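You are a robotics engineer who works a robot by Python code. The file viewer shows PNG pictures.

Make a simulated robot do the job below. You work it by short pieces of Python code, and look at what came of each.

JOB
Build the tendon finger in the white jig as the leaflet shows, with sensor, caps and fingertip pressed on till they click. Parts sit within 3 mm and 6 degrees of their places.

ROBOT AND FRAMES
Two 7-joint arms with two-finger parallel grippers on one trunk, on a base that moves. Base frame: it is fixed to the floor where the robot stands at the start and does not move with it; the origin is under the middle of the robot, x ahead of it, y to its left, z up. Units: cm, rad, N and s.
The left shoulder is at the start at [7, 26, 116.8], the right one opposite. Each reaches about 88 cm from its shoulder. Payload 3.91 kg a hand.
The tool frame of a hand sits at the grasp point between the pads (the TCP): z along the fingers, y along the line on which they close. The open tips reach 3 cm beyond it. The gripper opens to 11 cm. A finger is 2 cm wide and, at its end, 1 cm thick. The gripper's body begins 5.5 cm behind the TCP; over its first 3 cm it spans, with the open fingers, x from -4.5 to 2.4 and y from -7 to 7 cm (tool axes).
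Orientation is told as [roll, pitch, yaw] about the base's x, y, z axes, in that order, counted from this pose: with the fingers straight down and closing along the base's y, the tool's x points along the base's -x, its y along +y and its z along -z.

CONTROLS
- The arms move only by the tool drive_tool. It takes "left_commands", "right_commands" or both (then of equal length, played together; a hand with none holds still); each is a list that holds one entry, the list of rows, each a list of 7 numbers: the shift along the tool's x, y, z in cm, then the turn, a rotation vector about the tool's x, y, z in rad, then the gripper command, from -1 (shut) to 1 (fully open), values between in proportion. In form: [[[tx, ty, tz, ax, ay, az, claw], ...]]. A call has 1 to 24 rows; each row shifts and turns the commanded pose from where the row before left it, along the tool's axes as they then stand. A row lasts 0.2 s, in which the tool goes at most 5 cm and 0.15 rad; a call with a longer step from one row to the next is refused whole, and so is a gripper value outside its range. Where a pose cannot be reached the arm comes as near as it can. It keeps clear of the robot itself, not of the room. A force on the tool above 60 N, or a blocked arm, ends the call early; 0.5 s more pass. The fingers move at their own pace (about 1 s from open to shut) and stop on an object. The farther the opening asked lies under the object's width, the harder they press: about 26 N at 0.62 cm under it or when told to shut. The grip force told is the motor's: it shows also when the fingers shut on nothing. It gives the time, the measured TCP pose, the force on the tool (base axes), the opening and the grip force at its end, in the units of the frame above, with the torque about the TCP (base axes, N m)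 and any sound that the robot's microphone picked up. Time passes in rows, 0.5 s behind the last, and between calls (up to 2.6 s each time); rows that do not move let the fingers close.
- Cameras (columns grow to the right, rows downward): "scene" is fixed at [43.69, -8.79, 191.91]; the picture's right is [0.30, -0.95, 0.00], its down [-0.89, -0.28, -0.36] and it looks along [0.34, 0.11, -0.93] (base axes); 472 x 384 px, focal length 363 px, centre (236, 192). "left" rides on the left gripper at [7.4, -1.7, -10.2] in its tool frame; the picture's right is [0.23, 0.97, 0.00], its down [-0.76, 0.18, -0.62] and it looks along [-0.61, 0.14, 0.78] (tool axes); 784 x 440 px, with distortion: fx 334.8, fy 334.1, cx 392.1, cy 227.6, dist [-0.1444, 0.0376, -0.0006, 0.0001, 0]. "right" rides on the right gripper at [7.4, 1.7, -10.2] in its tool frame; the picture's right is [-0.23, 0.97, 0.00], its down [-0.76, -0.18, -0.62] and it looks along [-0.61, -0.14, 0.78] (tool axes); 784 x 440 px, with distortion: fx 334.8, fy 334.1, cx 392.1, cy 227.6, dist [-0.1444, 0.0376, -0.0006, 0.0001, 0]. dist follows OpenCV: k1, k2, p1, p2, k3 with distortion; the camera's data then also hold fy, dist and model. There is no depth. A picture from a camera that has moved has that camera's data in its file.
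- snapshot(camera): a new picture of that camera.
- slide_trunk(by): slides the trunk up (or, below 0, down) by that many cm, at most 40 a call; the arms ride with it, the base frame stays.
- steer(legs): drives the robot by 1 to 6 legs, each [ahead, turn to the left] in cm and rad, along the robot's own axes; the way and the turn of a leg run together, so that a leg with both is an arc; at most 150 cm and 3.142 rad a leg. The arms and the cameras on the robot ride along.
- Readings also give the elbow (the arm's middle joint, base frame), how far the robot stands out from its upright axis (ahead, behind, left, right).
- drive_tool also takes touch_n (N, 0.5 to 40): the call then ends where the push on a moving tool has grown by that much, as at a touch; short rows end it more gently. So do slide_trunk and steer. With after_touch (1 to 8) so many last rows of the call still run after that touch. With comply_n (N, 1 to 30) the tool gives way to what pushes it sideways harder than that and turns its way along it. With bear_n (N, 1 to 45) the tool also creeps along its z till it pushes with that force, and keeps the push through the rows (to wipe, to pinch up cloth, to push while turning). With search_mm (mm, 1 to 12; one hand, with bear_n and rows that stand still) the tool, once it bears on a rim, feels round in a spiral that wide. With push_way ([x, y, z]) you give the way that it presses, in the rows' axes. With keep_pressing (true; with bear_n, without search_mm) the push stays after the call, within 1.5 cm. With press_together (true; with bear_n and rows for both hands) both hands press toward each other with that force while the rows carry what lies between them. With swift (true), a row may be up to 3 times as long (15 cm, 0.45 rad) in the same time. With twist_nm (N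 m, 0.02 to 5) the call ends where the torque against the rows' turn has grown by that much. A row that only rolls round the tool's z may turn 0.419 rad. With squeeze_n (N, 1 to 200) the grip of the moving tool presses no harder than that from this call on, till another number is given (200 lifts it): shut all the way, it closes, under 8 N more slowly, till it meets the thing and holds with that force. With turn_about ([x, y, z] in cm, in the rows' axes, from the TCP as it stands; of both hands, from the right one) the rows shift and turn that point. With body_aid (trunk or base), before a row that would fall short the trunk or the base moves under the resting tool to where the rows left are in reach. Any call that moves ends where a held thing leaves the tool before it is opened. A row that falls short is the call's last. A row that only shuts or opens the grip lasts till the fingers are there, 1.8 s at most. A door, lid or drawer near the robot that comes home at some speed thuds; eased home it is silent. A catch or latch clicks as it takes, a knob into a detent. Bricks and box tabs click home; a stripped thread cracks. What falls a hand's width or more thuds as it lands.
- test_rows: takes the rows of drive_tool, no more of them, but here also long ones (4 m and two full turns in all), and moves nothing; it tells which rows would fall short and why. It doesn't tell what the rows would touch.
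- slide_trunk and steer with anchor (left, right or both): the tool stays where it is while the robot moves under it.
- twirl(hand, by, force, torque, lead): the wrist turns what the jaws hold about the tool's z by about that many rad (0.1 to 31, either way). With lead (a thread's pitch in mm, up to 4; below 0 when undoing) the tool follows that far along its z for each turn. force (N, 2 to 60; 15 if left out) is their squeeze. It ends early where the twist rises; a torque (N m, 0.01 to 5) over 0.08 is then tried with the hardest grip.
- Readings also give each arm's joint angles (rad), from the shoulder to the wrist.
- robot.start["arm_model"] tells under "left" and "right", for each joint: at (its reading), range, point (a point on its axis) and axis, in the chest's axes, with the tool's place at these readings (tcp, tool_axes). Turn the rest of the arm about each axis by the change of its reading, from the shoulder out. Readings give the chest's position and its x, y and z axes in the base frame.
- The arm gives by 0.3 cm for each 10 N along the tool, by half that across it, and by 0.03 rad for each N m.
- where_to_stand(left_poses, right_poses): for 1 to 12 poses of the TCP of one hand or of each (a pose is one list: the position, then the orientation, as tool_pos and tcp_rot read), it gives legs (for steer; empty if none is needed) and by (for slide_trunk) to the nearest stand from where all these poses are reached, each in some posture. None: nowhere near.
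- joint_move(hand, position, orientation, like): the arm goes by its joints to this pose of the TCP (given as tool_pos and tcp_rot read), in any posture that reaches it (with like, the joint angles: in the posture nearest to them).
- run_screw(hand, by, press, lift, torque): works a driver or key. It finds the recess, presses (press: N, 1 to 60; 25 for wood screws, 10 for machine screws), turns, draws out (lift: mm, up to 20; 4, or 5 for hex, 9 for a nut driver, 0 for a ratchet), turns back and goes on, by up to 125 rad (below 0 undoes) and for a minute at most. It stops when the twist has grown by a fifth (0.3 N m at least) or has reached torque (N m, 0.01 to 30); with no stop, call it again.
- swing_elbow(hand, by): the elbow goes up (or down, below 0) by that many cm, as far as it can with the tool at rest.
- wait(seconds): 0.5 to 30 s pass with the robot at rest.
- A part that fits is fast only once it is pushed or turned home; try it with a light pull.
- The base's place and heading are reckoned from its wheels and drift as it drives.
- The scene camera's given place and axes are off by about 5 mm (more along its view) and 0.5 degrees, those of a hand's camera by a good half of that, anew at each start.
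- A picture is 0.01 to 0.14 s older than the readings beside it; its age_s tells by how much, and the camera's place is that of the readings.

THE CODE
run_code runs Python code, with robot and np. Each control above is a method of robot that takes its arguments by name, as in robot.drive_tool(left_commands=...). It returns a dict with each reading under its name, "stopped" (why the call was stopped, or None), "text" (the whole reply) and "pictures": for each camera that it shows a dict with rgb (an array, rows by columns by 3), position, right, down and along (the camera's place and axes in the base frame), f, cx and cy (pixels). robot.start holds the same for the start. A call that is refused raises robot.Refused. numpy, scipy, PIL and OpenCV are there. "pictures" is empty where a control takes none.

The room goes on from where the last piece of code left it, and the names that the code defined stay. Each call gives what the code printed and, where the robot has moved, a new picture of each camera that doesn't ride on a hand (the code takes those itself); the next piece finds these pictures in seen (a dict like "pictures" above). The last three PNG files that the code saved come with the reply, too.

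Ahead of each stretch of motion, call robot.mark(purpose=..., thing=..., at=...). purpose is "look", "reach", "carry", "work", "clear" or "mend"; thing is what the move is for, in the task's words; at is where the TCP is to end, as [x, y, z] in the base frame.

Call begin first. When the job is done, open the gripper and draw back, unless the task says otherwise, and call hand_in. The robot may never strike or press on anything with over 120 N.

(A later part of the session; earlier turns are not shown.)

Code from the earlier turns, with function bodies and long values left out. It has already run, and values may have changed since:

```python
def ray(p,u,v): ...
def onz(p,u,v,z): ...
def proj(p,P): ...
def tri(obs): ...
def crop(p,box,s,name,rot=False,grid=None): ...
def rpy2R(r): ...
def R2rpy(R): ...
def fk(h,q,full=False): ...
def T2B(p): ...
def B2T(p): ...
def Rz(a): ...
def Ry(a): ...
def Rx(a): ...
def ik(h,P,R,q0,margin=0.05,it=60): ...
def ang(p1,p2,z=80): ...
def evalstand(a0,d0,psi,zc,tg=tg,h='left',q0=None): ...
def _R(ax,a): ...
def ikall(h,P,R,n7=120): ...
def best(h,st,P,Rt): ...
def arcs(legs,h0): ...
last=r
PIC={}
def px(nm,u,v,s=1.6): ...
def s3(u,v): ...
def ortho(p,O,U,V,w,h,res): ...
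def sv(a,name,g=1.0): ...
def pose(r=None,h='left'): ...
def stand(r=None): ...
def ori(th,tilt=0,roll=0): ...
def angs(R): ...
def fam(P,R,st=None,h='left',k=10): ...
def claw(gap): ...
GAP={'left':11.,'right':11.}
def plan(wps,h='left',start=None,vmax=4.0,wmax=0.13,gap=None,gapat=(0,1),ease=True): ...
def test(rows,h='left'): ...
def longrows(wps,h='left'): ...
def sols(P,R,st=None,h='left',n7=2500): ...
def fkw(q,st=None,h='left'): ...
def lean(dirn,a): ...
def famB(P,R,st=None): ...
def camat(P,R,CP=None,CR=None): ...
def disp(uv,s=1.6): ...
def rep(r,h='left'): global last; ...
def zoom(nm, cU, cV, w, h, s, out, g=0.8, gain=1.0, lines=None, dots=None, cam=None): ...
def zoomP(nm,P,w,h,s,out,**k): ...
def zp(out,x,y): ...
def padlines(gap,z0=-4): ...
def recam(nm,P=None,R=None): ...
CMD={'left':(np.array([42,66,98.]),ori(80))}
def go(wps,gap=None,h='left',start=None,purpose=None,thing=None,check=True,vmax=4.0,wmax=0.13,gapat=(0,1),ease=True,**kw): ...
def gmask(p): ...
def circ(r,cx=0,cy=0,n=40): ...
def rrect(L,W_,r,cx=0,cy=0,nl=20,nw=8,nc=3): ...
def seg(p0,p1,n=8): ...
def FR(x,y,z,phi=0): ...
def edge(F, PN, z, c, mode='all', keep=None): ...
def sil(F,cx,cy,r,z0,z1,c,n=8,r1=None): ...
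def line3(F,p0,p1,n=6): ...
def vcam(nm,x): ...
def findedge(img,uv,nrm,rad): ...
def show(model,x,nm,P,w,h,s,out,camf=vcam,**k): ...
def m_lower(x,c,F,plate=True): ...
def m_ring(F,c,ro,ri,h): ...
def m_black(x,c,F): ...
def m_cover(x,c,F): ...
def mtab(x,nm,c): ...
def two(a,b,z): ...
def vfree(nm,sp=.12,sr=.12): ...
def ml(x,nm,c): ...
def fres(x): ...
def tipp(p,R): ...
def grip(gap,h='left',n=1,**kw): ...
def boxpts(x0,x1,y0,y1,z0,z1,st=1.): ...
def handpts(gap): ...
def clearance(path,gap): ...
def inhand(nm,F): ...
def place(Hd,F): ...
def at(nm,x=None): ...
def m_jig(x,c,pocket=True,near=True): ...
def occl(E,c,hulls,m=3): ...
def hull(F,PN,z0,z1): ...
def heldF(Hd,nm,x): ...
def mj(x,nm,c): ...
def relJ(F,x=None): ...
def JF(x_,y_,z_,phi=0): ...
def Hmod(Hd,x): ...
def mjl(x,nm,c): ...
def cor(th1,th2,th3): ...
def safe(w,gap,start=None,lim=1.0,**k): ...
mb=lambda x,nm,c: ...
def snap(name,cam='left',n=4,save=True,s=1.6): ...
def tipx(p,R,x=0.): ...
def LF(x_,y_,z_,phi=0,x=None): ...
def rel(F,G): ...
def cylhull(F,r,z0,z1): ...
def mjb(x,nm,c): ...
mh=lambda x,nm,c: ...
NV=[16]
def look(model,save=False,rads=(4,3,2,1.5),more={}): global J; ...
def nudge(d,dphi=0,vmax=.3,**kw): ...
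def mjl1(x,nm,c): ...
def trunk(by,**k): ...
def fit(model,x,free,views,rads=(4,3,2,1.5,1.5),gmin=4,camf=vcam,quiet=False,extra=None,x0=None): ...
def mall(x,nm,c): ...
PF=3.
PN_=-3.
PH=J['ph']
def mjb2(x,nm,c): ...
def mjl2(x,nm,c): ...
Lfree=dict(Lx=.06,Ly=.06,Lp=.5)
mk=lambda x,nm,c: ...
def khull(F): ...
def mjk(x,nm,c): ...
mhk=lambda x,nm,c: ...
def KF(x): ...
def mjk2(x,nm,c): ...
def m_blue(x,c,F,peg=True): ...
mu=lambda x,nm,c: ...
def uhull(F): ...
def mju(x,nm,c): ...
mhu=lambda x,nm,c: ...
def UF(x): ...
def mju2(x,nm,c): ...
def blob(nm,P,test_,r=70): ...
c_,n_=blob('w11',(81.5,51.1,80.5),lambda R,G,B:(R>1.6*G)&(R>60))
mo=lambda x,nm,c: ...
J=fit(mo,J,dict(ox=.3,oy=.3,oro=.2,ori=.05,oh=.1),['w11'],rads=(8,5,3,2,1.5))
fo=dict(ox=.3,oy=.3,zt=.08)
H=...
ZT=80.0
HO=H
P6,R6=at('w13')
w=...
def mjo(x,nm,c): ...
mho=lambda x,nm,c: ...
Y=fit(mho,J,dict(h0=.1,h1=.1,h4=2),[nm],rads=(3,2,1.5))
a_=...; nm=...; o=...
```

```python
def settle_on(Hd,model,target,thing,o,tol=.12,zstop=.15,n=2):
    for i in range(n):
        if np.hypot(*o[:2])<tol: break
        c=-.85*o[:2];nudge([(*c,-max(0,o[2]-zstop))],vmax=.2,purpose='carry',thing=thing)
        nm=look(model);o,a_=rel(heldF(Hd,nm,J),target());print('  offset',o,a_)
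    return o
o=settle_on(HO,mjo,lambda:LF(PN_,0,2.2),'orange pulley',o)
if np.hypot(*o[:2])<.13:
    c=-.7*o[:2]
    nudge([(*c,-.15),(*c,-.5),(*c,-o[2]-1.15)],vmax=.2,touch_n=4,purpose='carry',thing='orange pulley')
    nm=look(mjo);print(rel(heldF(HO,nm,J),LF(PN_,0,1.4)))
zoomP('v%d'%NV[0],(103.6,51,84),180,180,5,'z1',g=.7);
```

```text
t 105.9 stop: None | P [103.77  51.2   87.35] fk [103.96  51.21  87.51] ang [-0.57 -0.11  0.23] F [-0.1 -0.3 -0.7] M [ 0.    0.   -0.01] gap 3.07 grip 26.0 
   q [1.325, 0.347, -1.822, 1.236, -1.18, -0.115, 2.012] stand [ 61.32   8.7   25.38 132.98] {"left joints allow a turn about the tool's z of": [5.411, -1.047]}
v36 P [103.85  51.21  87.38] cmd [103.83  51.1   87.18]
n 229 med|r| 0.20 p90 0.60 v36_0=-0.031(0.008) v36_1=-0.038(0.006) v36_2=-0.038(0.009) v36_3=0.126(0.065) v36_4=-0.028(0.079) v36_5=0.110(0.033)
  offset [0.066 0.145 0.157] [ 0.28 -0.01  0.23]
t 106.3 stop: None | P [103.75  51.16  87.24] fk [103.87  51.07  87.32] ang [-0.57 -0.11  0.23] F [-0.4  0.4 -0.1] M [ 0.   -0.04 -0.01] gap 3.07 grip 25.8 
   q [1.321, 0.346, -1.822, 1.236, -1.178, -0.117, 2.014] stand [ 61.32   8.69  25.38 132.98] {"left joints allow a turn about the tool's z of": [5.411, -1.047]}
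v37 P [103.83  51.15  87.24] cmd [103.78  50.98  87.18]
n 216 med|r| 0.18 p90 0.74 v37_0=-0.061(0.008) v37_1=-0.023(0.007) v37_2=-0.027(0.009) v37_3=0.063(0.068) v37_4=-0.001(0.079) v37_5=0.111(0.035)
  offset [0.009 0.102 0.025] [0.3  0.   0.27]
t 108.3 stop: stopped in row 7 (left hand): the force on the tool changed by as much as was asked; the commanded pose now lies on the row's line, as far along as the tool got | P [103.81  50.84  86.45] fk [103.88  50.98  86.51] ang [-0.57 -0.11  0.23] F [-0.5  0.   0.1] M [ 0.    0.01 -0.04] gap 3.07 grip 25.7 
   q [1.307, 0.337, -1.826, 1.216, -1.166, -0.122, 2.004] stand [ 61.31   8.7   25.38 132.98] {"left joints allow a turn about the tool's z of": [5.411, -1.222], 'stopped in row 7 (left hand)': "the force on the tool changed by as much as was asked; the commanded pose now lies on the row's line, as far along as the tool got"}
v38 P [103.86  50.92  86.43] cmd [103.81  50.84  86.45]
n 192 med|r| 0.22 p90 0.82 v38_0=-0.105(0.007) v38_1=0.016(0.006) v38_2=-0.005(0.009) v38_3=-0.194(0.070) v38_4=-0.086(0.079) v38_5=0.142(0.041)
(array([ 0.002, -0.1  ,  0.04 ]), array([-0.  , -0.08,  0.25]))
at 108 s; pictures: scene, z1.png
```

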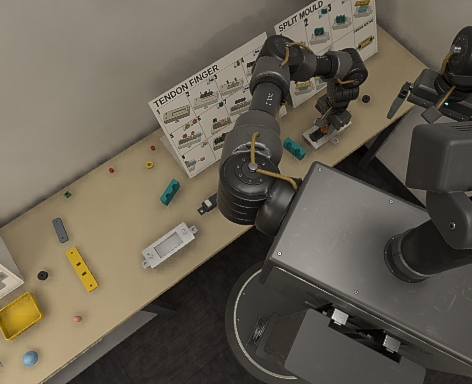

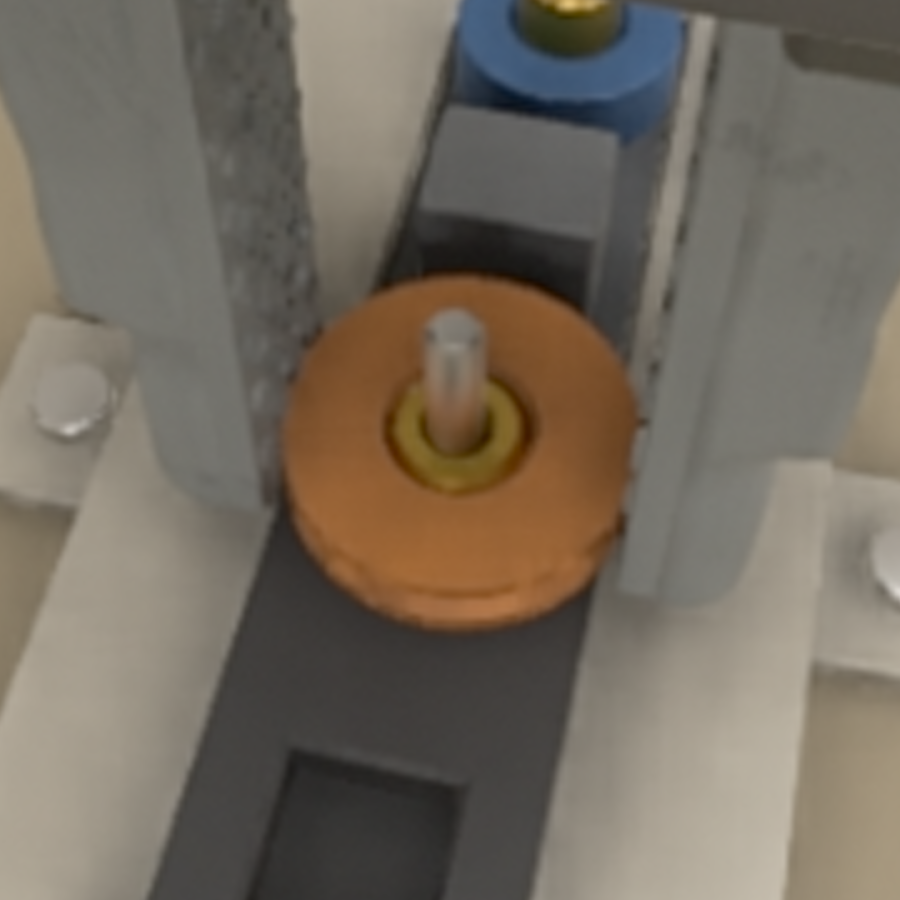

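```python
robot.mark(purpose='clear',thing='orange pulley',at=T2B(CMD['left'][0]).round(1).tolist())
grip(4.4)
def mjo2(x,nm,c):
    F=LF(PN_+x['Ox'],x['Oy'],1.4+x['Oz'],x=x);b=LF(PN_,0,x['lh'],x=x)
    return occl(mju2(x,nm,c),c,[cylhull(F,1.6,0,.77)],1)+occl(m_ring(F,c,x['oro'],x['ori'],x['oh']),c,[cylhull(b,.25,1.7,3.4)],1)+[sil(b,0,0,.25,1.9,3.1,c)]
J.update(Ox=0,Oy=0,Oz=0)
nm=look(mjo2,more={**Lfree,'Ox':.02,'Oy':.02,'Oz':.05,'Kx':.02,'Ky':.02,'Kp':1,'Up':1})
P6,R6=at(nm);Ry_=ori(10,10);yP=np.array([48.65,77.65,ZT])
w=[(P6+[0,0,3],R6),((96,52,91),ori(0)),((72,59,92),lean(60,4)@ori(3)),((56,61.5,92),lean(90,5)@ori(6)),((47.5,68,90.5),ori(9,6)),tipx(yP+[0,0,3.0],Ry_,.4)]
safe(w,4.4,(P6,R6),lim=2,vmax=4.6)
assert 'every' in test(longrows(w+[tipx(yP+[0,0,.2],Ry_,.4)]+w[::-1][:-1]+[((109.5,51,90),ori(0,10)),((109.5,51,86),ori(0,10))]))['text']
r=go(w,start=(P6,R6),vmax=4.6,purpose='reach',thing='yellow pulley')
p=snap('w14')
my=lambda x,nm,c:m_ring(FR(x['yx'],x['yy'],x['zt']),c,x['yro'],x['yri'],x['yh'])
J.update(yro=1.195,yri=.62);fy=dict(yx=.3,yy=.3,zt=.06)
Y=fit(my,J,fy,['w14'],rads=(8,5,3,2,1.5));show(my,Y,'w14',yP,120,120,7,'z1');
```

```text
t 108.8 stop: None | P [103.82  50.87  86.42] fk [103.86  50.96  86.46] ang [-0.57 -0.11  0.23] F [0.4 0.1 0.1] M [-0.01  0.01 -0.04] gap 4.38 grip 0.0 
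   q [1.306, 0.337, -1.826, 1.215, -1.166, -0.12, 2.004] stand [ 61.33   8.71  25.38 132.98] {'left_mean force': [-0.17, -0.02, 0.41], 'right_mean force': [-0.18, 0.31, -0.06], "left joints allow a turn about the tool's z of": [5.411, -1.222]}
v39 P [103.86  50.93  86.4 ] cmd [103.81  50.84  86.45]
n 287 med|r| 0.16 p90 0.71 v39_0=-0.050(0.011) v39_1=-0.007(0.009) v39_2=-0.013(0.010) v39_3=0.037(0.083) v39_4=-0.051(0.082) v39_5=0.055(0.047) Lx=0.023(0.011) Ly=-0.042(0.009) Lp=-0.068(0.111) Ox=0.019(0.013) Oy=-0.040(0.007) Oz=0.034(0.022) Kx=-0.020(0.010) Ky=0.015(0.012) Kp=-0.607(0.208) Up=0.582(1.000)
19 {'leaf': 3.6, 'leaf2': 11.9, 'leaf3': 37.2, 'wall': 2.3, 'table': 2.9}
14 every row is in reach
t 113.2 stop: None | P [48.47 77.56 85.77] fk [48.63 77.58 85.82] ang [ 9.86 10.08 -0.29] F [-0.2 -0.1 -1.1] M [-0.03  0.01  0.01] gap 4.38 grip 0.1 
   q [1.105, 1.717, -2.203, 1.625, -0.312, 0.086, 1.201] stand [ 61.27   8.69  25.38 132.98] {"left joints allow a turn about the tool's z of": [4.189, -2.269]}
w14 P [48.56 77.58 85.78] cmd [48.52 77.63 86.02]
n 84 med|r| 0.26 p90 0.76 yx=48.756(0.022) yy=77.626(0.008) zt=79.976(0.036)
at 113 s; pictures: scene, w14.png, z1.png
```

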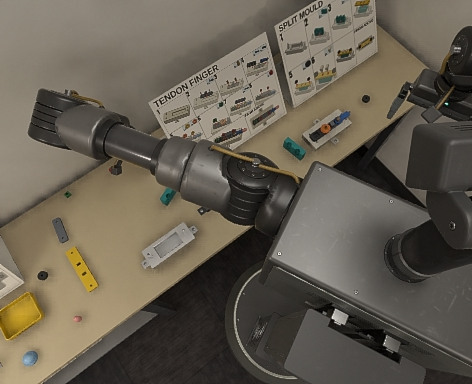

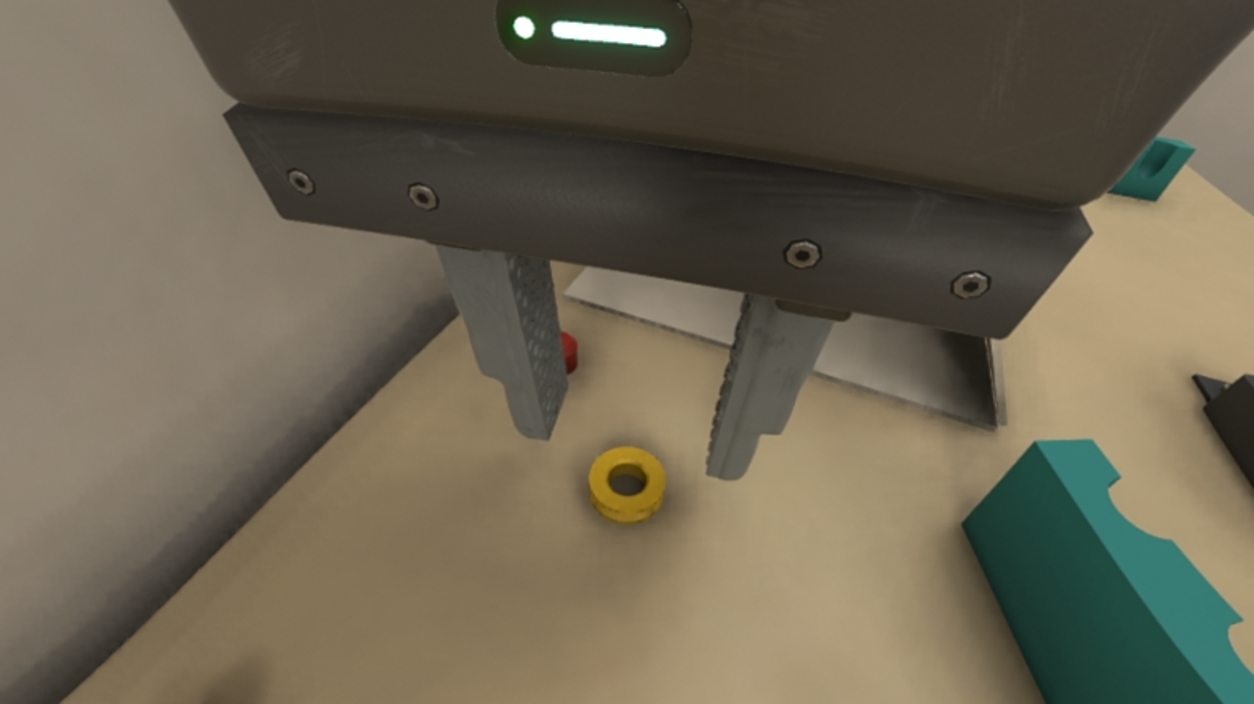

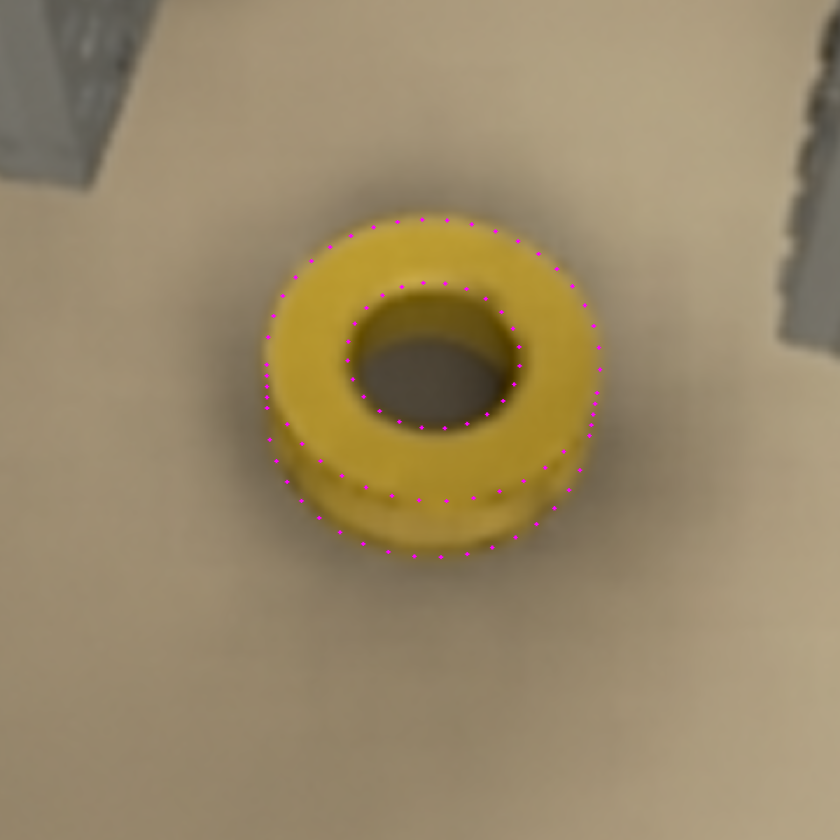

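```python
def mid(nm,f=.5):
    P,R=at(nm);return (P*(1-f)+CMD['left'][0]*f,R)
r=go([tipx((Y['yx'],Y['yy'],ZT+.22),Ry_,.4)],start=mid('w14',.3),vmax=.6,touch_n=3,purpose='reach',thing='yellow pulley')
p=snap('w15',save=False)
Y=fit(my,Y,fy,['w15'],rads=(8,5,3,2,1.5));H=inhand('w15',FR(Y['yx'],Y['yy'],Y['zt'],10));print(H[0])
if abs(H[0][1])<.35 and 0<H[0][0]<.7 and H[0][2]<3.36:
    grip(0);p=snap('w16',save=False)
    Y=fit(my,Y,fy,['w16'],rads=(6,4,3,2,1.5));H=inhand('w16',FR(Y['yx'],Y['yy'],Y['zt'],10));print(H[0])
    show(my,Y,'w16',yP,140,140,6,'z1',g=.7)
```

```text
t 114.9 stop: None | P [48.5  77.69 83.15] fk [48.63 77.76 83.34] ang [ 9.86 10.08 -0.29] F [0.3 0.6 0.8] M [-0.01  0.    0.05] gap 4.38 grip 0.0 
   q [1.068, 1.637, -2.286, 1.562, -0.185, 0.099, 1.251] stand [ 61.29   8.69  25.38 132.97] {"left joints allow a turn about the tool's z of": [4.189, -1.745]}
w15 P [48.53 77.72 83.27] cmd [48.63 77.6  83.24]
n 84 med|r| 0.22 p90 0.83 yx=48.759(0.022) yy=77.691(0.008) zt=79.973(0.030)
[ 0.36  -0.057  3.287]
t 115.7 stop: None | P [48.56 77.67 83.1 ] fk [48.58 77.62 83.24] ang [ 9.86 10.08 -0.29] F [0.1 0.3 1.1] M [0.02 0.04 0.01] gap 2.29 grip 26.1 
   q [1.066, 1.634, -2.288, 1.562, -0.185, 0.098, 1.253] stand [ 61.29   8.68  25.38 132.98] {'left_mean force': [-0.07, 0.0, 0.45], 'right_mean force': [-0.2, 0.14, 0.2], "left joints allow a turn about the tool's z of": [4.189, -1.745]}
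w16 P [48.55 77.67 83.21] cmd [48.63 77.6  83.24]
n 56 med|r| 0.44 p90 0.73 yx=48.752(0.028) yy=77.690(0.012) zt=79.963(0.039)
[0.371 0.004 3.23 ]
at 116 s; pictures: scene, z1.png
```

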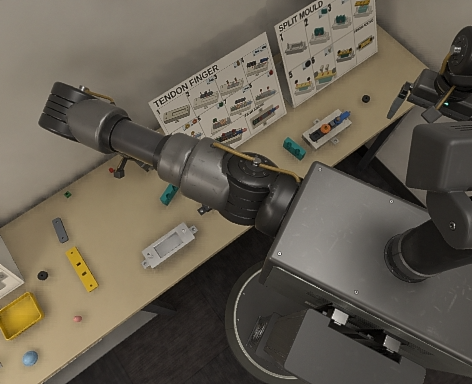

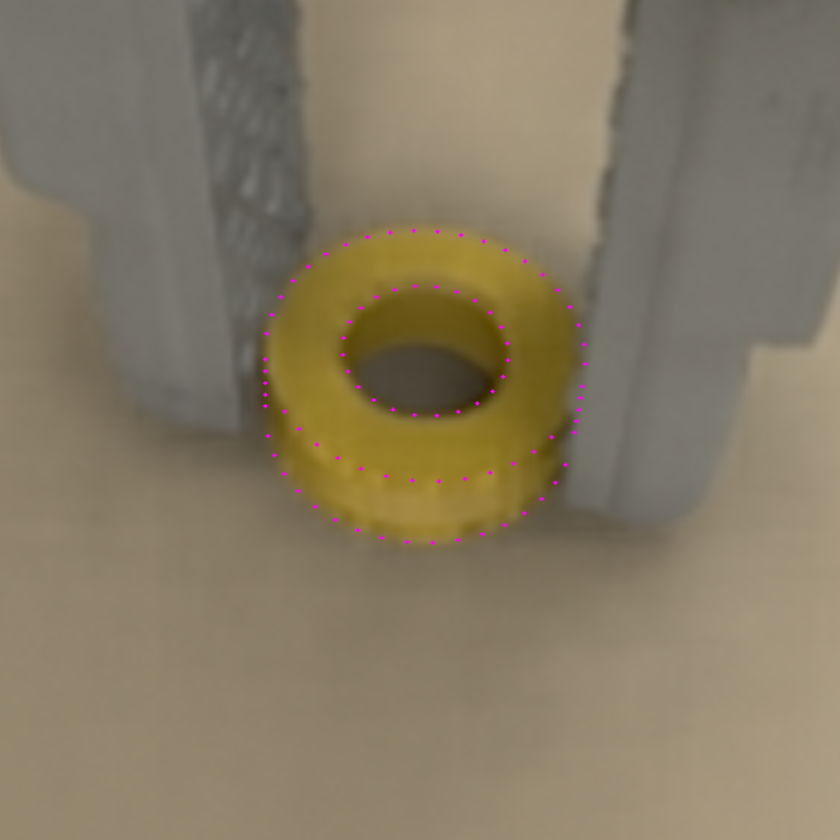

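```python
def carry(wps,tail,start,thing,gap=None,gapat=(.2,.9),purpose='carry',vmax=4.7,wmax=.142,tv=.4):
    rows,path=plan(wps,start=start,vmax=vmax,wmax=wmax,gap=gap,gapat=gapat)
    g0=GAP['left']
    if gap is not None: GAP['left']=gap
    r2,p2=plan([tail],start=wps[-1],vmax=tv,ease=False);GAP['left']=g0
    c=clearance(np.vstack([path,p2]),max(last['left_finger_gap'],gap or 0));rows+=r2;print(len(rows),c)
    assert min(c['leaf'],c['wall'],c['leaf2'],c['leaf3'])>.9
    assert 'every' in test(rows if len(rows)<=24 else longrows(wps+[tail]))['text']
    robot.mark(purpose=purpose,thing=thing,at=T2B(tail[0]).round(1).tolist())
    for i in range(0,len(rows),24):
        r=rep(robot.drive_tool(left_commands=[rows[i:i+24]]));assert not r['stopped']
    if gap is not None: GAP['left']=gap
    CMD['left']=tail;return r
HY=H;P6,R6=at('w16')
w=[(P6+[-.3,-.5,3],R6),((47.5,69,90.5),ori(9,6)),((56,61.5,92),lean(90,5)@ori(6)),((72,59,92),lean(60,3)@ori(3)),((99,52,91.7),ori(0,7)),place(HY,LF(PF,0,PH+1.7))]
r=carry(w,place(HY,LF(PF,0,PH+.55)),(P6,R6),'yellow pulley')
def mjy(x,nm,c): return occl(mjo2(x,nm,c),c,[cylhull(heldF(HY,nm,x),1.2,0,.8)])
nm=look(mjy,rads=(6,4,3,2,1.5))
mhy=lambda x,nm,c:m_ring(heldF(Hmod(HY,x),nm,x),c,x['yro'],x['yri'],x['yh'])
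Y=fit(mhy,J,dict(h0=.1,h1=.1,h4=2),[nm],rads=(3,2,1.5))
o,a_=rel(heldF(Hmod(HY,Y),nm,J),LF(PF,0,PH));print(rel(heldF(HY,nm,J),LF(PF,0,PH)),o,a_)
show(lambda x,nm,c:mjy(x,nm,c)+mhy(x,nm,c),Y,nm,(108,51,84),240,260,4,'z1',g=.8)
if np.hypot(*o[:2])<.4 and abs(Y['h4'])<4:
    c=-.8*o[:2]
    nudge([(*c,-.4),(*c,-o[2]-1.66+.3)],vmax=.45,touch_n=3,purpose='carry',thing='yellow pulley')
    nm=look(mjy);o,a_=rel(heldF(HY,nm,J),LF(PF,0,2.2));print(o,a_)
    show(lambda x,nm,c:mjl2(x,nm,c),J,nm,(109.6,51,84),140,140,6,'z2',g=.7)
```

```text
22 {'leaf': 3.5, 'leaf2': 13.4, 'leaf3': 37.1, 'wall': 2.3, 'table': 1.7}
22 every row is in reach
t 120.6 stop: None | P [109.38  51.08  89.36] fk [109.48  50.95  89.36] ang [-0.17  9.85 -0.  ] F [-1.  -0.2  0.8] M [-0.01  0.01  0.02] gap 2.29 grip 25.6 
   q [1.311, 0.335, -1.717, 1.173, -1.101, -0.201, 1.93] stand [ 61.2    8.59  25.38 132.92] {"left joints allow a turn about the tool's z of": [5.411, -1.222]}
v40 P [109.49  51.05  89.34] cmd [109.49  50.96  89.62]
n 256 med|r| 0.22 p90 0.64 v40_0=0.026(0.008) v40_1=-0.029(0.008) v40_2=0.013(0.011) v40_3=0.148(0.060) v40_4=-0.021(0.065) v40_5=0.050(0.038)
n 59 med|r| 0.33 p90 0.73 h0=-0.000(0.007) h1=-0.002(0.006) h4=-0.436(0.515)
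(array([0.002, 0.076, 0.281]), array([0.38, 0.25, 0.18])) [0.002 0.074 0.281] [ 0.38 -0.19  0.18]
t 122.2 stop: None | P [109.34  50.95  87.69] fk [109.42  50.99  87.81] ang [-0.17  9.85 -0.  ] F [-0.6  1.   0.6] M [0.01 0.01 0.03] gap 2.29 grip 25.8 
   q [1.285, 0.325, -1.724, 1.138, -1.072, -0.204, 1.906] stand [ 61.19   8.59  25.38 132.92] {"left joints allow a turn about the tool's z of": [5.411, -4.712]}
v41 P [109.44  51.02  87.7 ] cmd [109.49  50.9   87.98]
n 250 med|r| 0.20 p90 0.79 v41_0=0.000(0.006) v41_1=-0.033(0.006) v41_2=0.013(0.009) v41_3=0.090(0.053) v41_4=-0.035(0.059) v41_5=0.068(0.033)
[-0.068  0.042  0.304] [0.34 0.2  0.21]
at 122 s; pictures: scene, z1.png, z2.png
```

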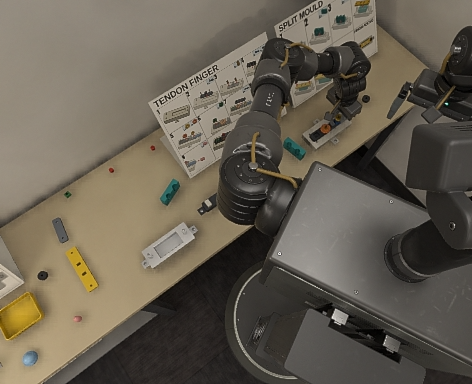

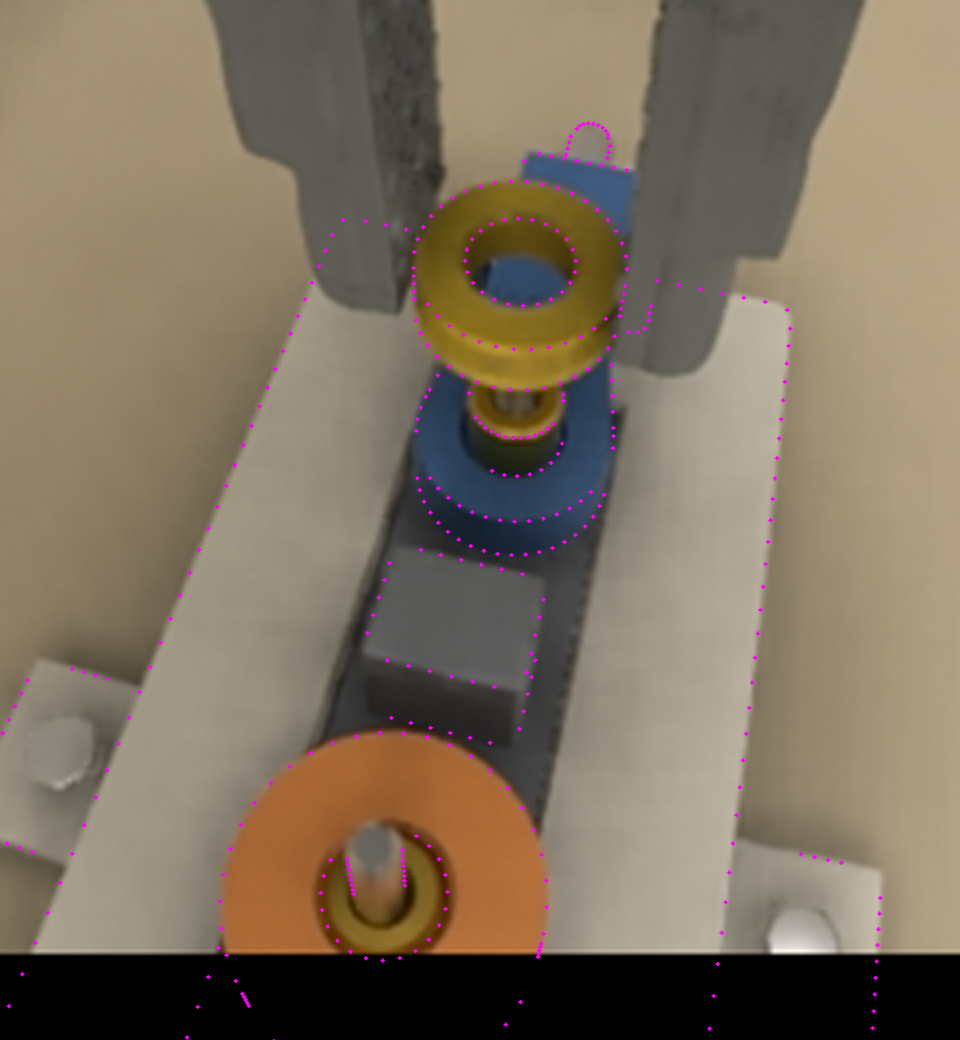

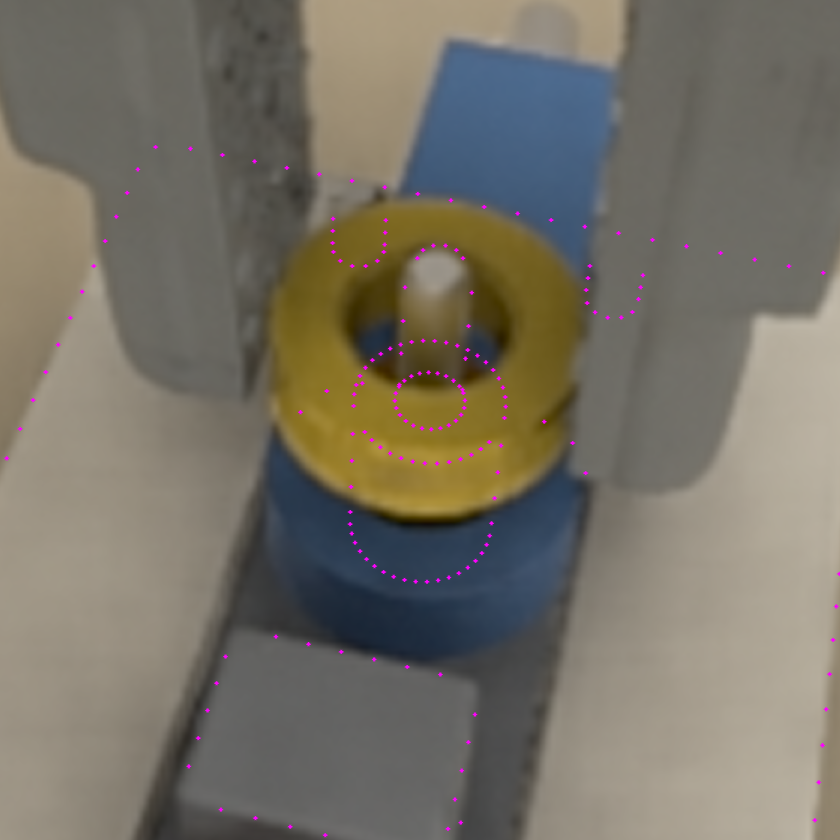

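```python
c=-.6*o[:2]
nudge([(*c,-.2),(*c,-.5),(*c,-o[2]-1.15)],vmax=.25,touch_n=4,purpose='carry',thing='yellow pulley')
nm=look(mjy);print(rel(heldF(HY,nm,J),LF(PF,0,1.4)))
zoomP(nm,(109,51,84),180,180,5,'z1',g=.7)
zoom('v13',42,220,70,60,12,'_s')
cs=[onz(*zp('_s',*a),ZT) for a in((345,555),(650,438),(678,285))];print(cs,np.linalg.norm(cs[1]-cs[0]),np.linalg.norm(cs[2]-cs[1]))
d_=cs[1]-cs[0];cc=(cs[0]+cs[2])/2
def m_sens(x,c,F,bottom=True):
    o=rrect(x['sL'],x['sW'],0,nl=8,nw=8,nc=0);E=[edge(F,o,x['sh'],c),edge(F,rrect(x['scL'],x['scW'],0,x['sco'],x['scy'],nl=4,nw=4,nc=0),x['sh']+x['sch'],c,'back'),edge(F,rrect(x['scL'],x['scW'],0,x['sco'],x['scy'],nl=4,nw=4,nc=0),x['sh'],c,'front')]
    if bottom: E+=[edge(F,o,0,c,'front')]
    v=F[1].T@(c['position']-F[0])
    for sx in(1,-1):
        for sy in(1,-1):
            X_,T_,vis=line3(F,(sx*x['sL']/2,sy*x['sW']/2,.1 if bottom else .6),(sx*x['sL']/2,sy*x['sW']/2,x['sh']-.1),5);E.append((X_,T_,vis&((sx*v[0]>x['sL']/2)|(sy*v[1]>x['sW']/2))))
    return E
ms=lambda x,nm,c:m_sens(x,c,FR(x['sx'],x['sy'],x['zt'],x['sp']))
J.update(sx=cc[0],sy=cc[1],sp=np.degrees(np.arctan2(d_[1],d_[0])),sL=1.8,sW=1.4,sh=1.2,scL=.8,scW=.8,sco=0,scy=0,sch=.15)
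fr={k:.15 for k in 'sx sy sL sW sh scL scW sco scy sch'.split()};fr['sp']=4;fr.update(vfree('v13',.08,.1))
J=fit(ms,J,fr,['v13','w4'],rads=(4,3,2,1.5,1.5))
a=show(ms,J,'v13',cc,70,60,9,'_a',g=.6);b=show(ms,J,'w4',cc,70,60,9,'_b',g=.6);sv(np.hstack([a,b]),'z2.png')
zoom('w11',172,140,70,60,12,'z3',g=.7);
```

```text
t 124.2 stop: stopped in row 8 (left hand): the force on the tool changed by as much as was asked; the commanded pose now lies on the row's line, as far along as the tool got | P [109.64  51.08  86.57] fk [109.49  50.84  86.62] ang [-0.17  9.91 -0.  ] F [-0.3  0.8  1.5] M [ 0.01 -0.    0.  ] gap 2.29 grip 26.2 
   q [1.265, 0.312, -1.728, 1.105, -1.051, -0.202, 1.881] stand [ 61.21   8.61  25.38 132.91] {"left joints allow a turn about the tool's z of": [5.411, -4.538], 'stopped in row 8 (left hand)': "the force on the tool changed by as much as was asked; the commanded pose now lies on the row's line, as far along as the tool got"}
v42 P [109.59  51.02  86.59] cmd [109.64  51.08  86.57]
n 240 med|r| 0.17 p90 0.80 v42_0=-0.029(0.005) v42_1=0.012(0.005) v42_2=0.040(0.008) v42_3=0.112(0.049) v42_4=0.100(0.056) v42_5=0.029(0.032)
(array([0.054, 0.095, 0.019]), array([0.38, 0.29, 0.19]))
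[array([20.88 , 84.023, 80.   ]), array([22.517, 84.428, 80.   ]), array([22.272, 85.723, 80.   ])] 1.6865178108695082 1.3180380487354086
n 157 med|r| 0.15 p90 0.47 sx=21.604(0.006) sy=84.842(0.013) sL=1.750(0.010) sW=1.365(0.016) sh=1.218(0.012) scL=0.742(0.024) scW=0.726(0.036) sco=-0.002(0.011) scy=0.043(0.019) sch=0.232(0.023) sp=11.621(0.544) v13_0=0.033(0.054) v13_1=-0.001(0.055) v13_2=-0.017(0.052) v13_3=-0.032(0.096) v13_4=0.005(0.090) v13_5=-0.010(0.088)
at 124 s; pictures: scene, z1.png, z2.png, z3.png
```

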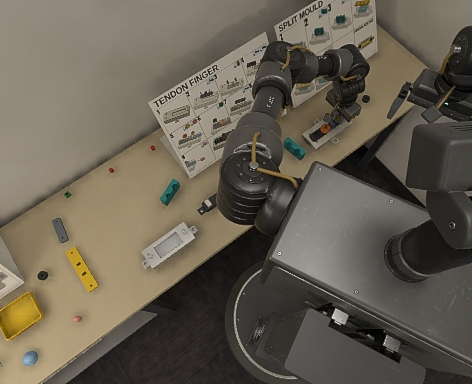

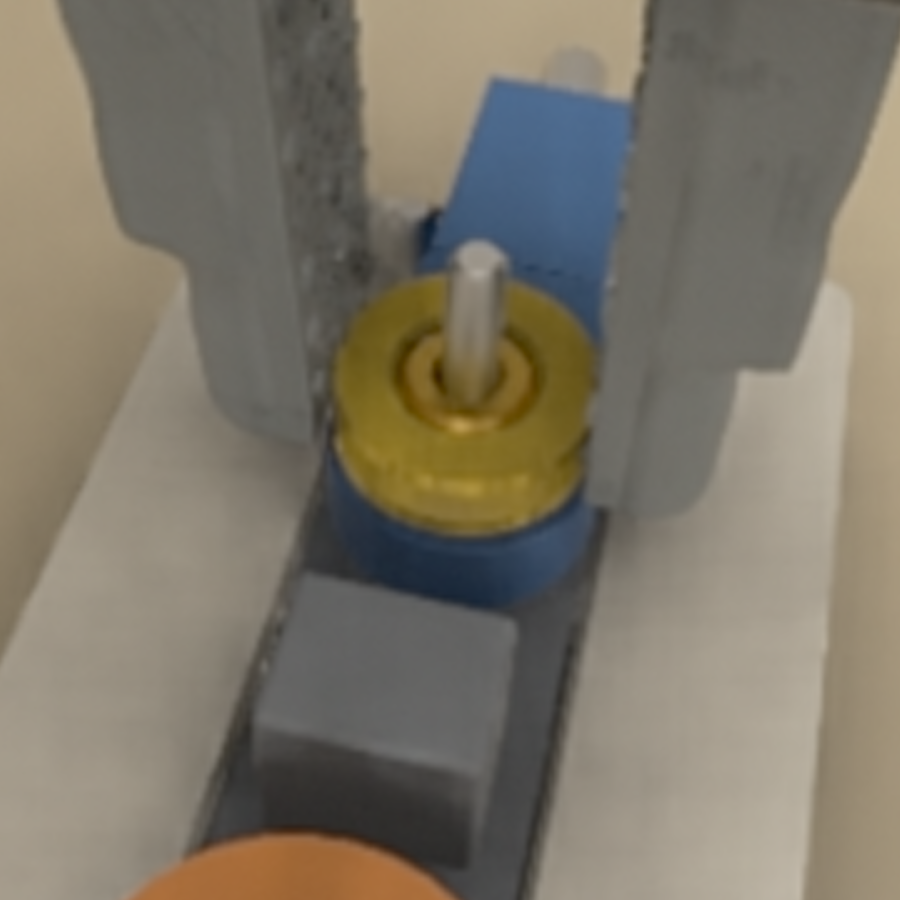

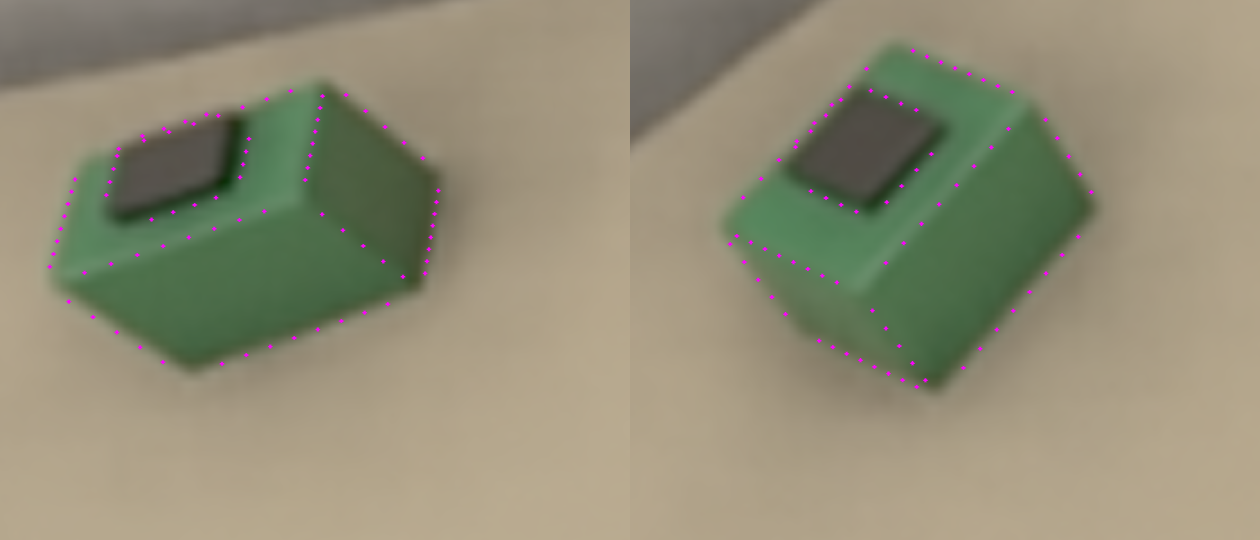

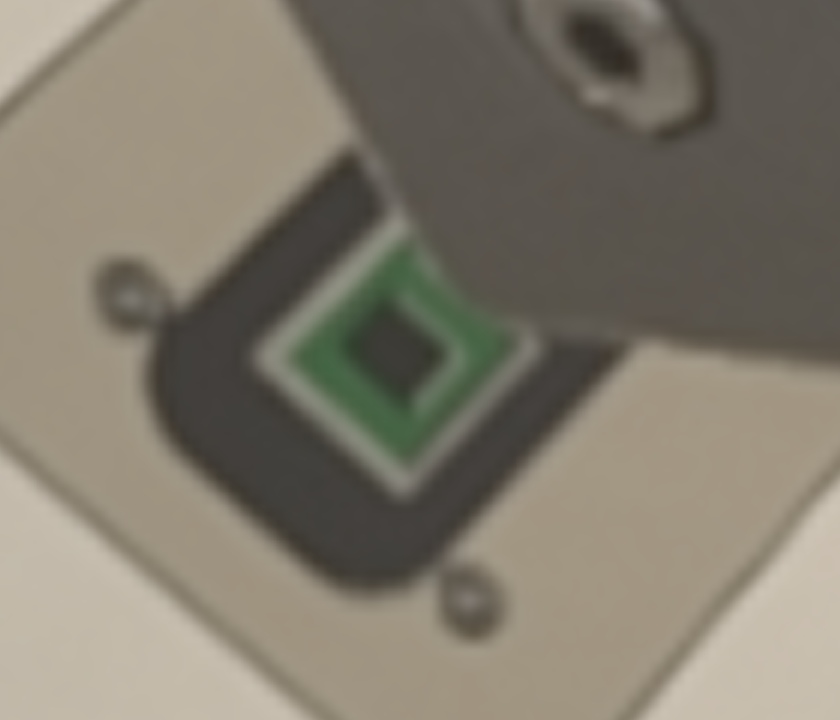

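```python
robot.mark(purpose='clear',thing='yellow pulley',at=T2B(CMD['left'][0]).round(1).tolist())
grip(3.6)
def mjy2(x,nm,c):
    F=LF(PF+x['Yx'],x['Yy'],1.4+x['Yz'],x=x);b=LF(PF,0,x['lh'],x=x)
    return occl(mjo2(x,nm,c),c,[cylhull(F,1.2,0,.77)],1)+occl(m_ring(F,c,x['yro'],x['yri'],x['yh']),c,[cylhull(b,.25,1.7,3.4)],1)+[sil(b,0,0,.25,1.9,3.1,c)]
J.update(Yx=0,Yy=0,Yz=0)
nm=look(mjy2,more={**Lfree,'Yx':.02,'Yy':.02,'Yz':.05,'Up':1})
P6,R6=at(nm)
def sgrasp(x,dz=0,t=28):
    F=FR(x['sx'],x['sy'],x['zt'],x['sp']);return tipx(F[0]+F[1]@[0,-.38,.6+dz],ori(x['sp']+90,t),1.)
gS=sgrasp(J);F=FR(J['sx'],J['sy'],ZT,J['sp']);HS=(gS[1].T@(F[0]-gS[0]),gS[1].T@F[1])
def SF(dz,x=None):
    F=KF(x or J);return (F[0]+F[1]@[3.8,0,.9+dz],F[1])
w=[(P6+[0,0,3],R6),((100,52,91),ori(3,7)),((72,59,92),lean(60,4)@ori(22)),((55,61.5,92),lean(90,5)@ori(42)),((36,71,91),ori(76,13)),sgrasp(J,3.6)]
wb=[sgrasp(J,3),((32,73,91),ori(78,18)),((52,62,92),ori(32,8)),((72,57,92),ori(-20,12)),((92,52.6,91),ori(-72,24)),place(HS,SF(2.5))]
test(longrows(w+[gS]+wb+[place(HS,SF(-.8))]));safe(wb+[place(HS,SF(-.8))],1.8,gS);print(angs(wb[-1][1]))
r=carry(w,sgrasp(J,2.4),(P6,R6),'green sensor',purpose='reach',tv=.6)
p=snap('w17')
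fs=dict(sx=.3,sy=.3,sp=3,zt=.06)
Y=fit(ms,J,fs,['w17'],rads=(8,5,3,2,1.5));show(ms,Y,'w17',cc,110,110,8,'z1',g=.7);
```

```text
t 125.0 stop: None | P [109.54  50.99  86.54] fk [109.44  50.9   86.64] ang [-0.17  9.85 -0.  ] F [ 0.6 -0.8 -0.3] M [-0.02 -0.03  0.01] gap 3.58 grip 0.0 
   q [1.265, 0.314, -1.728, 1.108, -1.051, -0.206, 1.885] stand [ 61.19   8.58  25.38 132.92] {'left_mean force': [0.08, -0.2, 0.25], 'right_mean force': [-0.42, 0.01, -0.03], "left joints allow a turn about the tool's z of": [5.411, -4.538]}
v43 P [109.52  50.98  86.58] cmd [109.64  51.08  86.57]
n 368 med|r| 0.20 p90 0.90 v43_0=-0.050(0.009) v43_1=-0.004(0.008) v43_2=0.031(0.007) v43_3=0.018(0.074) v43_4=0.034(0.058) v43_5=-0.015(0.051) Lx=0.026(0.008) Ly=-0.011(0.006) Lp=0.294(0.072) Yx=0.009(0.015) Yy=-0.028(0.007) Yz=0.036(0.021) Up=-0.629(0.141)
14 every row is in reach
31 {'leaf': 3.7, 'leaf2': 3.8, 'leaf3': 16.8, 'wall': 1.2, 'table': 2.0}
[-90.464  28.      0.   ]
27 {'leaf': 4.4, 'leaf2': 12.3, 'leaf3': 16.8, 'wall': 1.1, 'table': 3.0}
7 every row is in reach
t 130.3 stop: None | P [21.97 84.24 86.88] fk [21.92 84.12 87.  ] ang [101.47  27.9   -0.17] F [-0.1  0.  -0.7] M [ 0.    0.01 -0.03] gap 3.58 grip 0.0 
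   q [1.78, 2.231, -2.475, 1.23, -0.387, -0.099, 1.998] stand [ 61.18   8.61  25.38 132.9 ] {"left joints allow a turn about the tool's z of": [5.061, -1.92]}
t 131.4 stop: None | P [21.77 84.29 85.92] fk [21.88 84.2  85.98] ang [101.47  27.9   -0.06] F [ 0.3 -0.5 -0.1] M [-0.02  0.01 -0.02] gap 3.58 grip 0.1 
   q [1.869, 2.267, -2.449, 1.19, -0.443, -0.119, 1.904] stand [ 61.16   8.64  25.38 132.89] {"left joints allow a turn about the tool's z of": [5.061, -1.92]}
w17 P [21.86 84.25 85.92] cmd [21.79 83.96 86.12]
n 79 med|r| 0.20 p90 0.53 sx=21.395(0.013) sy=84.855(0.036) sp=13.249(0.499) zt=80.034(0.034)
at 131 s; pictures: scene, w17.png, z1.png
```

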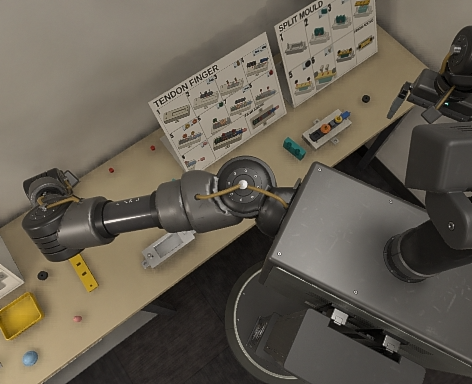

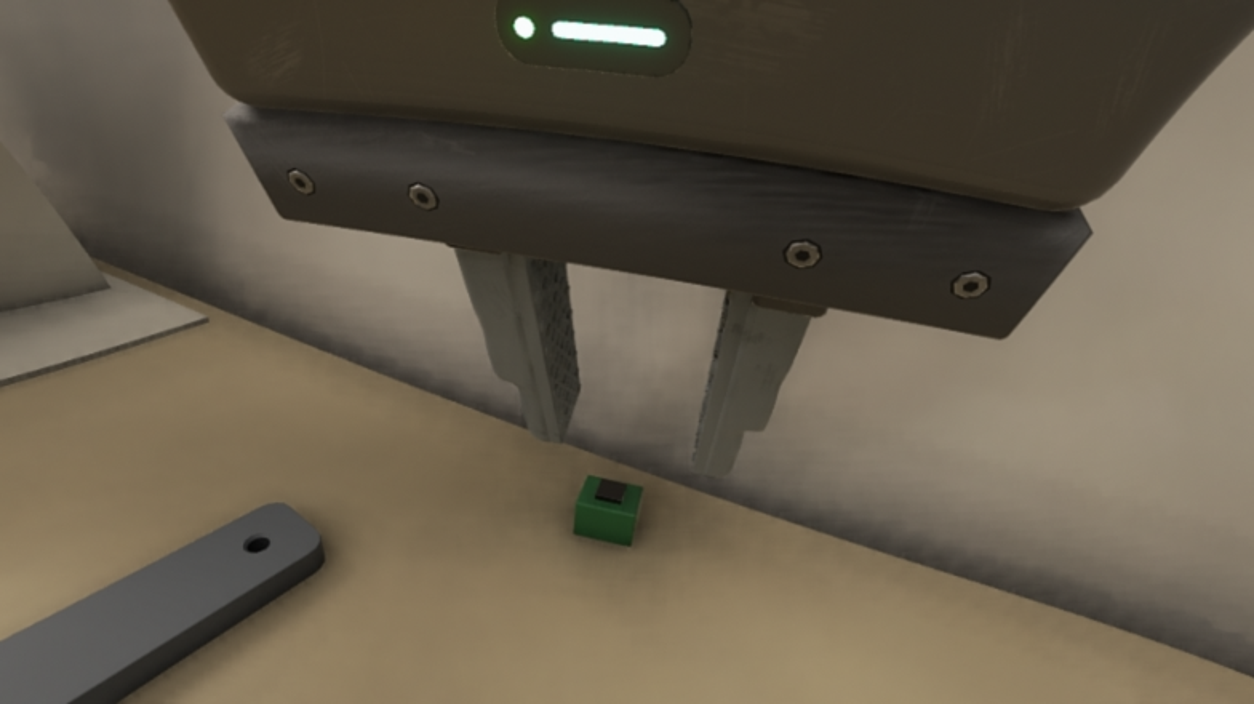

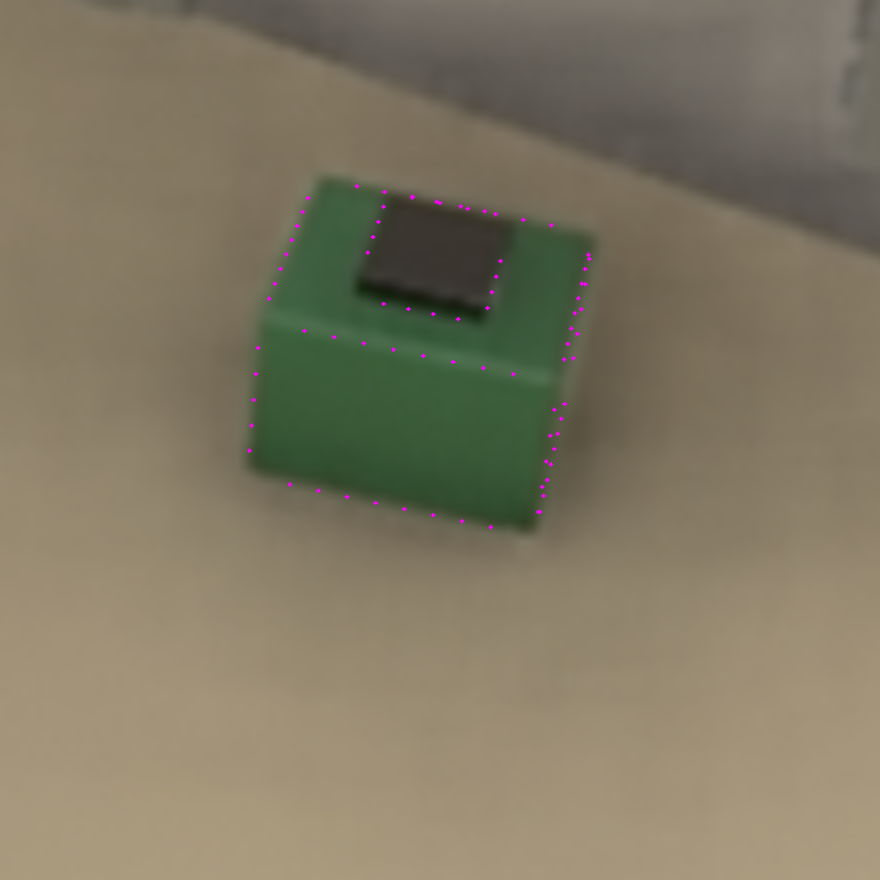

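```python
Y['zt']=ZT;Y=fit(ms,Y,dict(sx=.3,sy=.3,sp=3),['w17'],rads=(2,1.5))
r=go([sgrasp(Y,.05)],start=mid('w17',.15),vmax=.5,touch_n=3,purpose='reach',thing='green sensor')
p=snap('w18')
def msc(x,nm,c):
    E=ms(x,nm,c) if nm in('v13','w4','w17','w18','w19') else []
    if nm!='v13': E=E+m_cover(x,c,FR(x['cx'],x['cy'],x['zt'],x['cp']))
    return E+occl([line3(FR(20,x['ey'],x['zt'],x['ep']),(-12,0,0),(14,0,0),40)],c,[hull(FR(x['sx'],x['sy'],x['zt'],x['sp']),rrect(1.8,1.4,0,nl=1,nw=1,nc=1),0,1.4)])
Y.update(ey=87.85,ep=0,cs=6.,co=0,cL=8.58,cW=2.59,sco=0,scy=0)
fr={k:.15 for k in 'sx sy sL sW sh scL scW sch cx cy ch chr ey zt'.split()};fr.update(sp=3,cp=2,ep=.5)
vs=['v1','v3','v13','w4','w17','w18']
for n_ in vs: fr.update(vfree(n_,.08,.1))
Y=fit(msc,Y,fr,vs,rads=(6,4,3,2,1.5))
def inhand(nm,F,x=None):
    P,R=at(nm,x);return R.T@(F[0]-P),R.T@F[1]
H=inhand('w18',FR(Y['sx'],Y['sy'],Y['zt'],Y['sp']),Y);print('corner in sensor frame',H[1].T@(np.array([1,0,3])-H[0]),angs(H[1].T))
show(msc,Y,'w18',cc,130,130,7,'z1',g=.7);
```

```text
n 79 med|r| 0.21 p90 0.54 sx=21.381(0.004) sy=84.890(0.007) sp=13.338(0.505)
t 133.3 stop: None | P [21.57 83.89 83.94] fk [21.68 84.   83.87] ang [103.02  28.19   0.23] F [ 1.3 -0.4  0.8] M [-0.01  0.01  0.03] gap 3.58 grip 0.0 
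   q [2.046, 2.353, -2.363, 1.114, -0.546, -0.202, 1.712] stand [ 61.22   8.65  25.38 132.92] {"left joints allow a turn about the tool's z of": [4.887, -1.92]}
w18 P [21.64 83.98 83.89] cmd [21.59 84.01 83.77]
n 849 med|r| 0.10 p90 0.49 sx=21.486(0.036) sy=84.837(0.040) sL=1.750(0.006) sW=1.311(0.012) sh=1.260(0.008) scL=0.746(0.011) scW=0.707(0.021) sch=0.230(0.012) cx=13.822(0.039) cy=75.607(0.035) ch=0.753(0.006) chr=0.259(0.005) ey=87.923(0.044) zt=80.040(0.042) sp=12.139(0.314) cp=81.745(0.099) ep=-0.248(0.078) v1_0=-0.038(0.054) v1_1=0.016(0.051) v1_2=0.005(0.055) v1_3=-0.044(0.076) v1_4=0.022(0.073) v1_5=-0.004(0.073) v3_0=0.041(0.056) v3_1=-0.035(0.047) v3_2=-0.031(0.054) v3_3=0.001(0.082) v3_4=-0.041(0.086) v3_5=0.025(0.086) v13_0=-0.040(0.057) v13_1=-0.036(0.055) v13_2=0.044(0.053) v13_3=-0.025(0.088) v13_4=0.077(0.076) v13_5=0.020(0.081) w4_0=-0.066(0.039) w4_1=-0.029(0.037) w4_2=0.036(0.042) w4_3=-0.097(0.078) w4_4=-0.063(0.076) w4_5=0.024(0.070) w17_0=0.064(0.036) w17_1=0.027(0.035) w17_2=-0.045(0.037) w17_3=0.122(0.066) w17_4=-0.012(0.068) w17_5=0.007(0.073) w18_0=-0.004(0.036) w18_1=0.085(0.035) w18_2=-0.019(0.036) w18_3=0.159(0.062) w18_4=-0.024(0.060) w18_5=0.000(0.075)
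corner in sensor frame [-0.03  -0.242  0.712] [90.977 28.337  0.113]
at 133 s; pictures: scene, w18.png, z1.png
```

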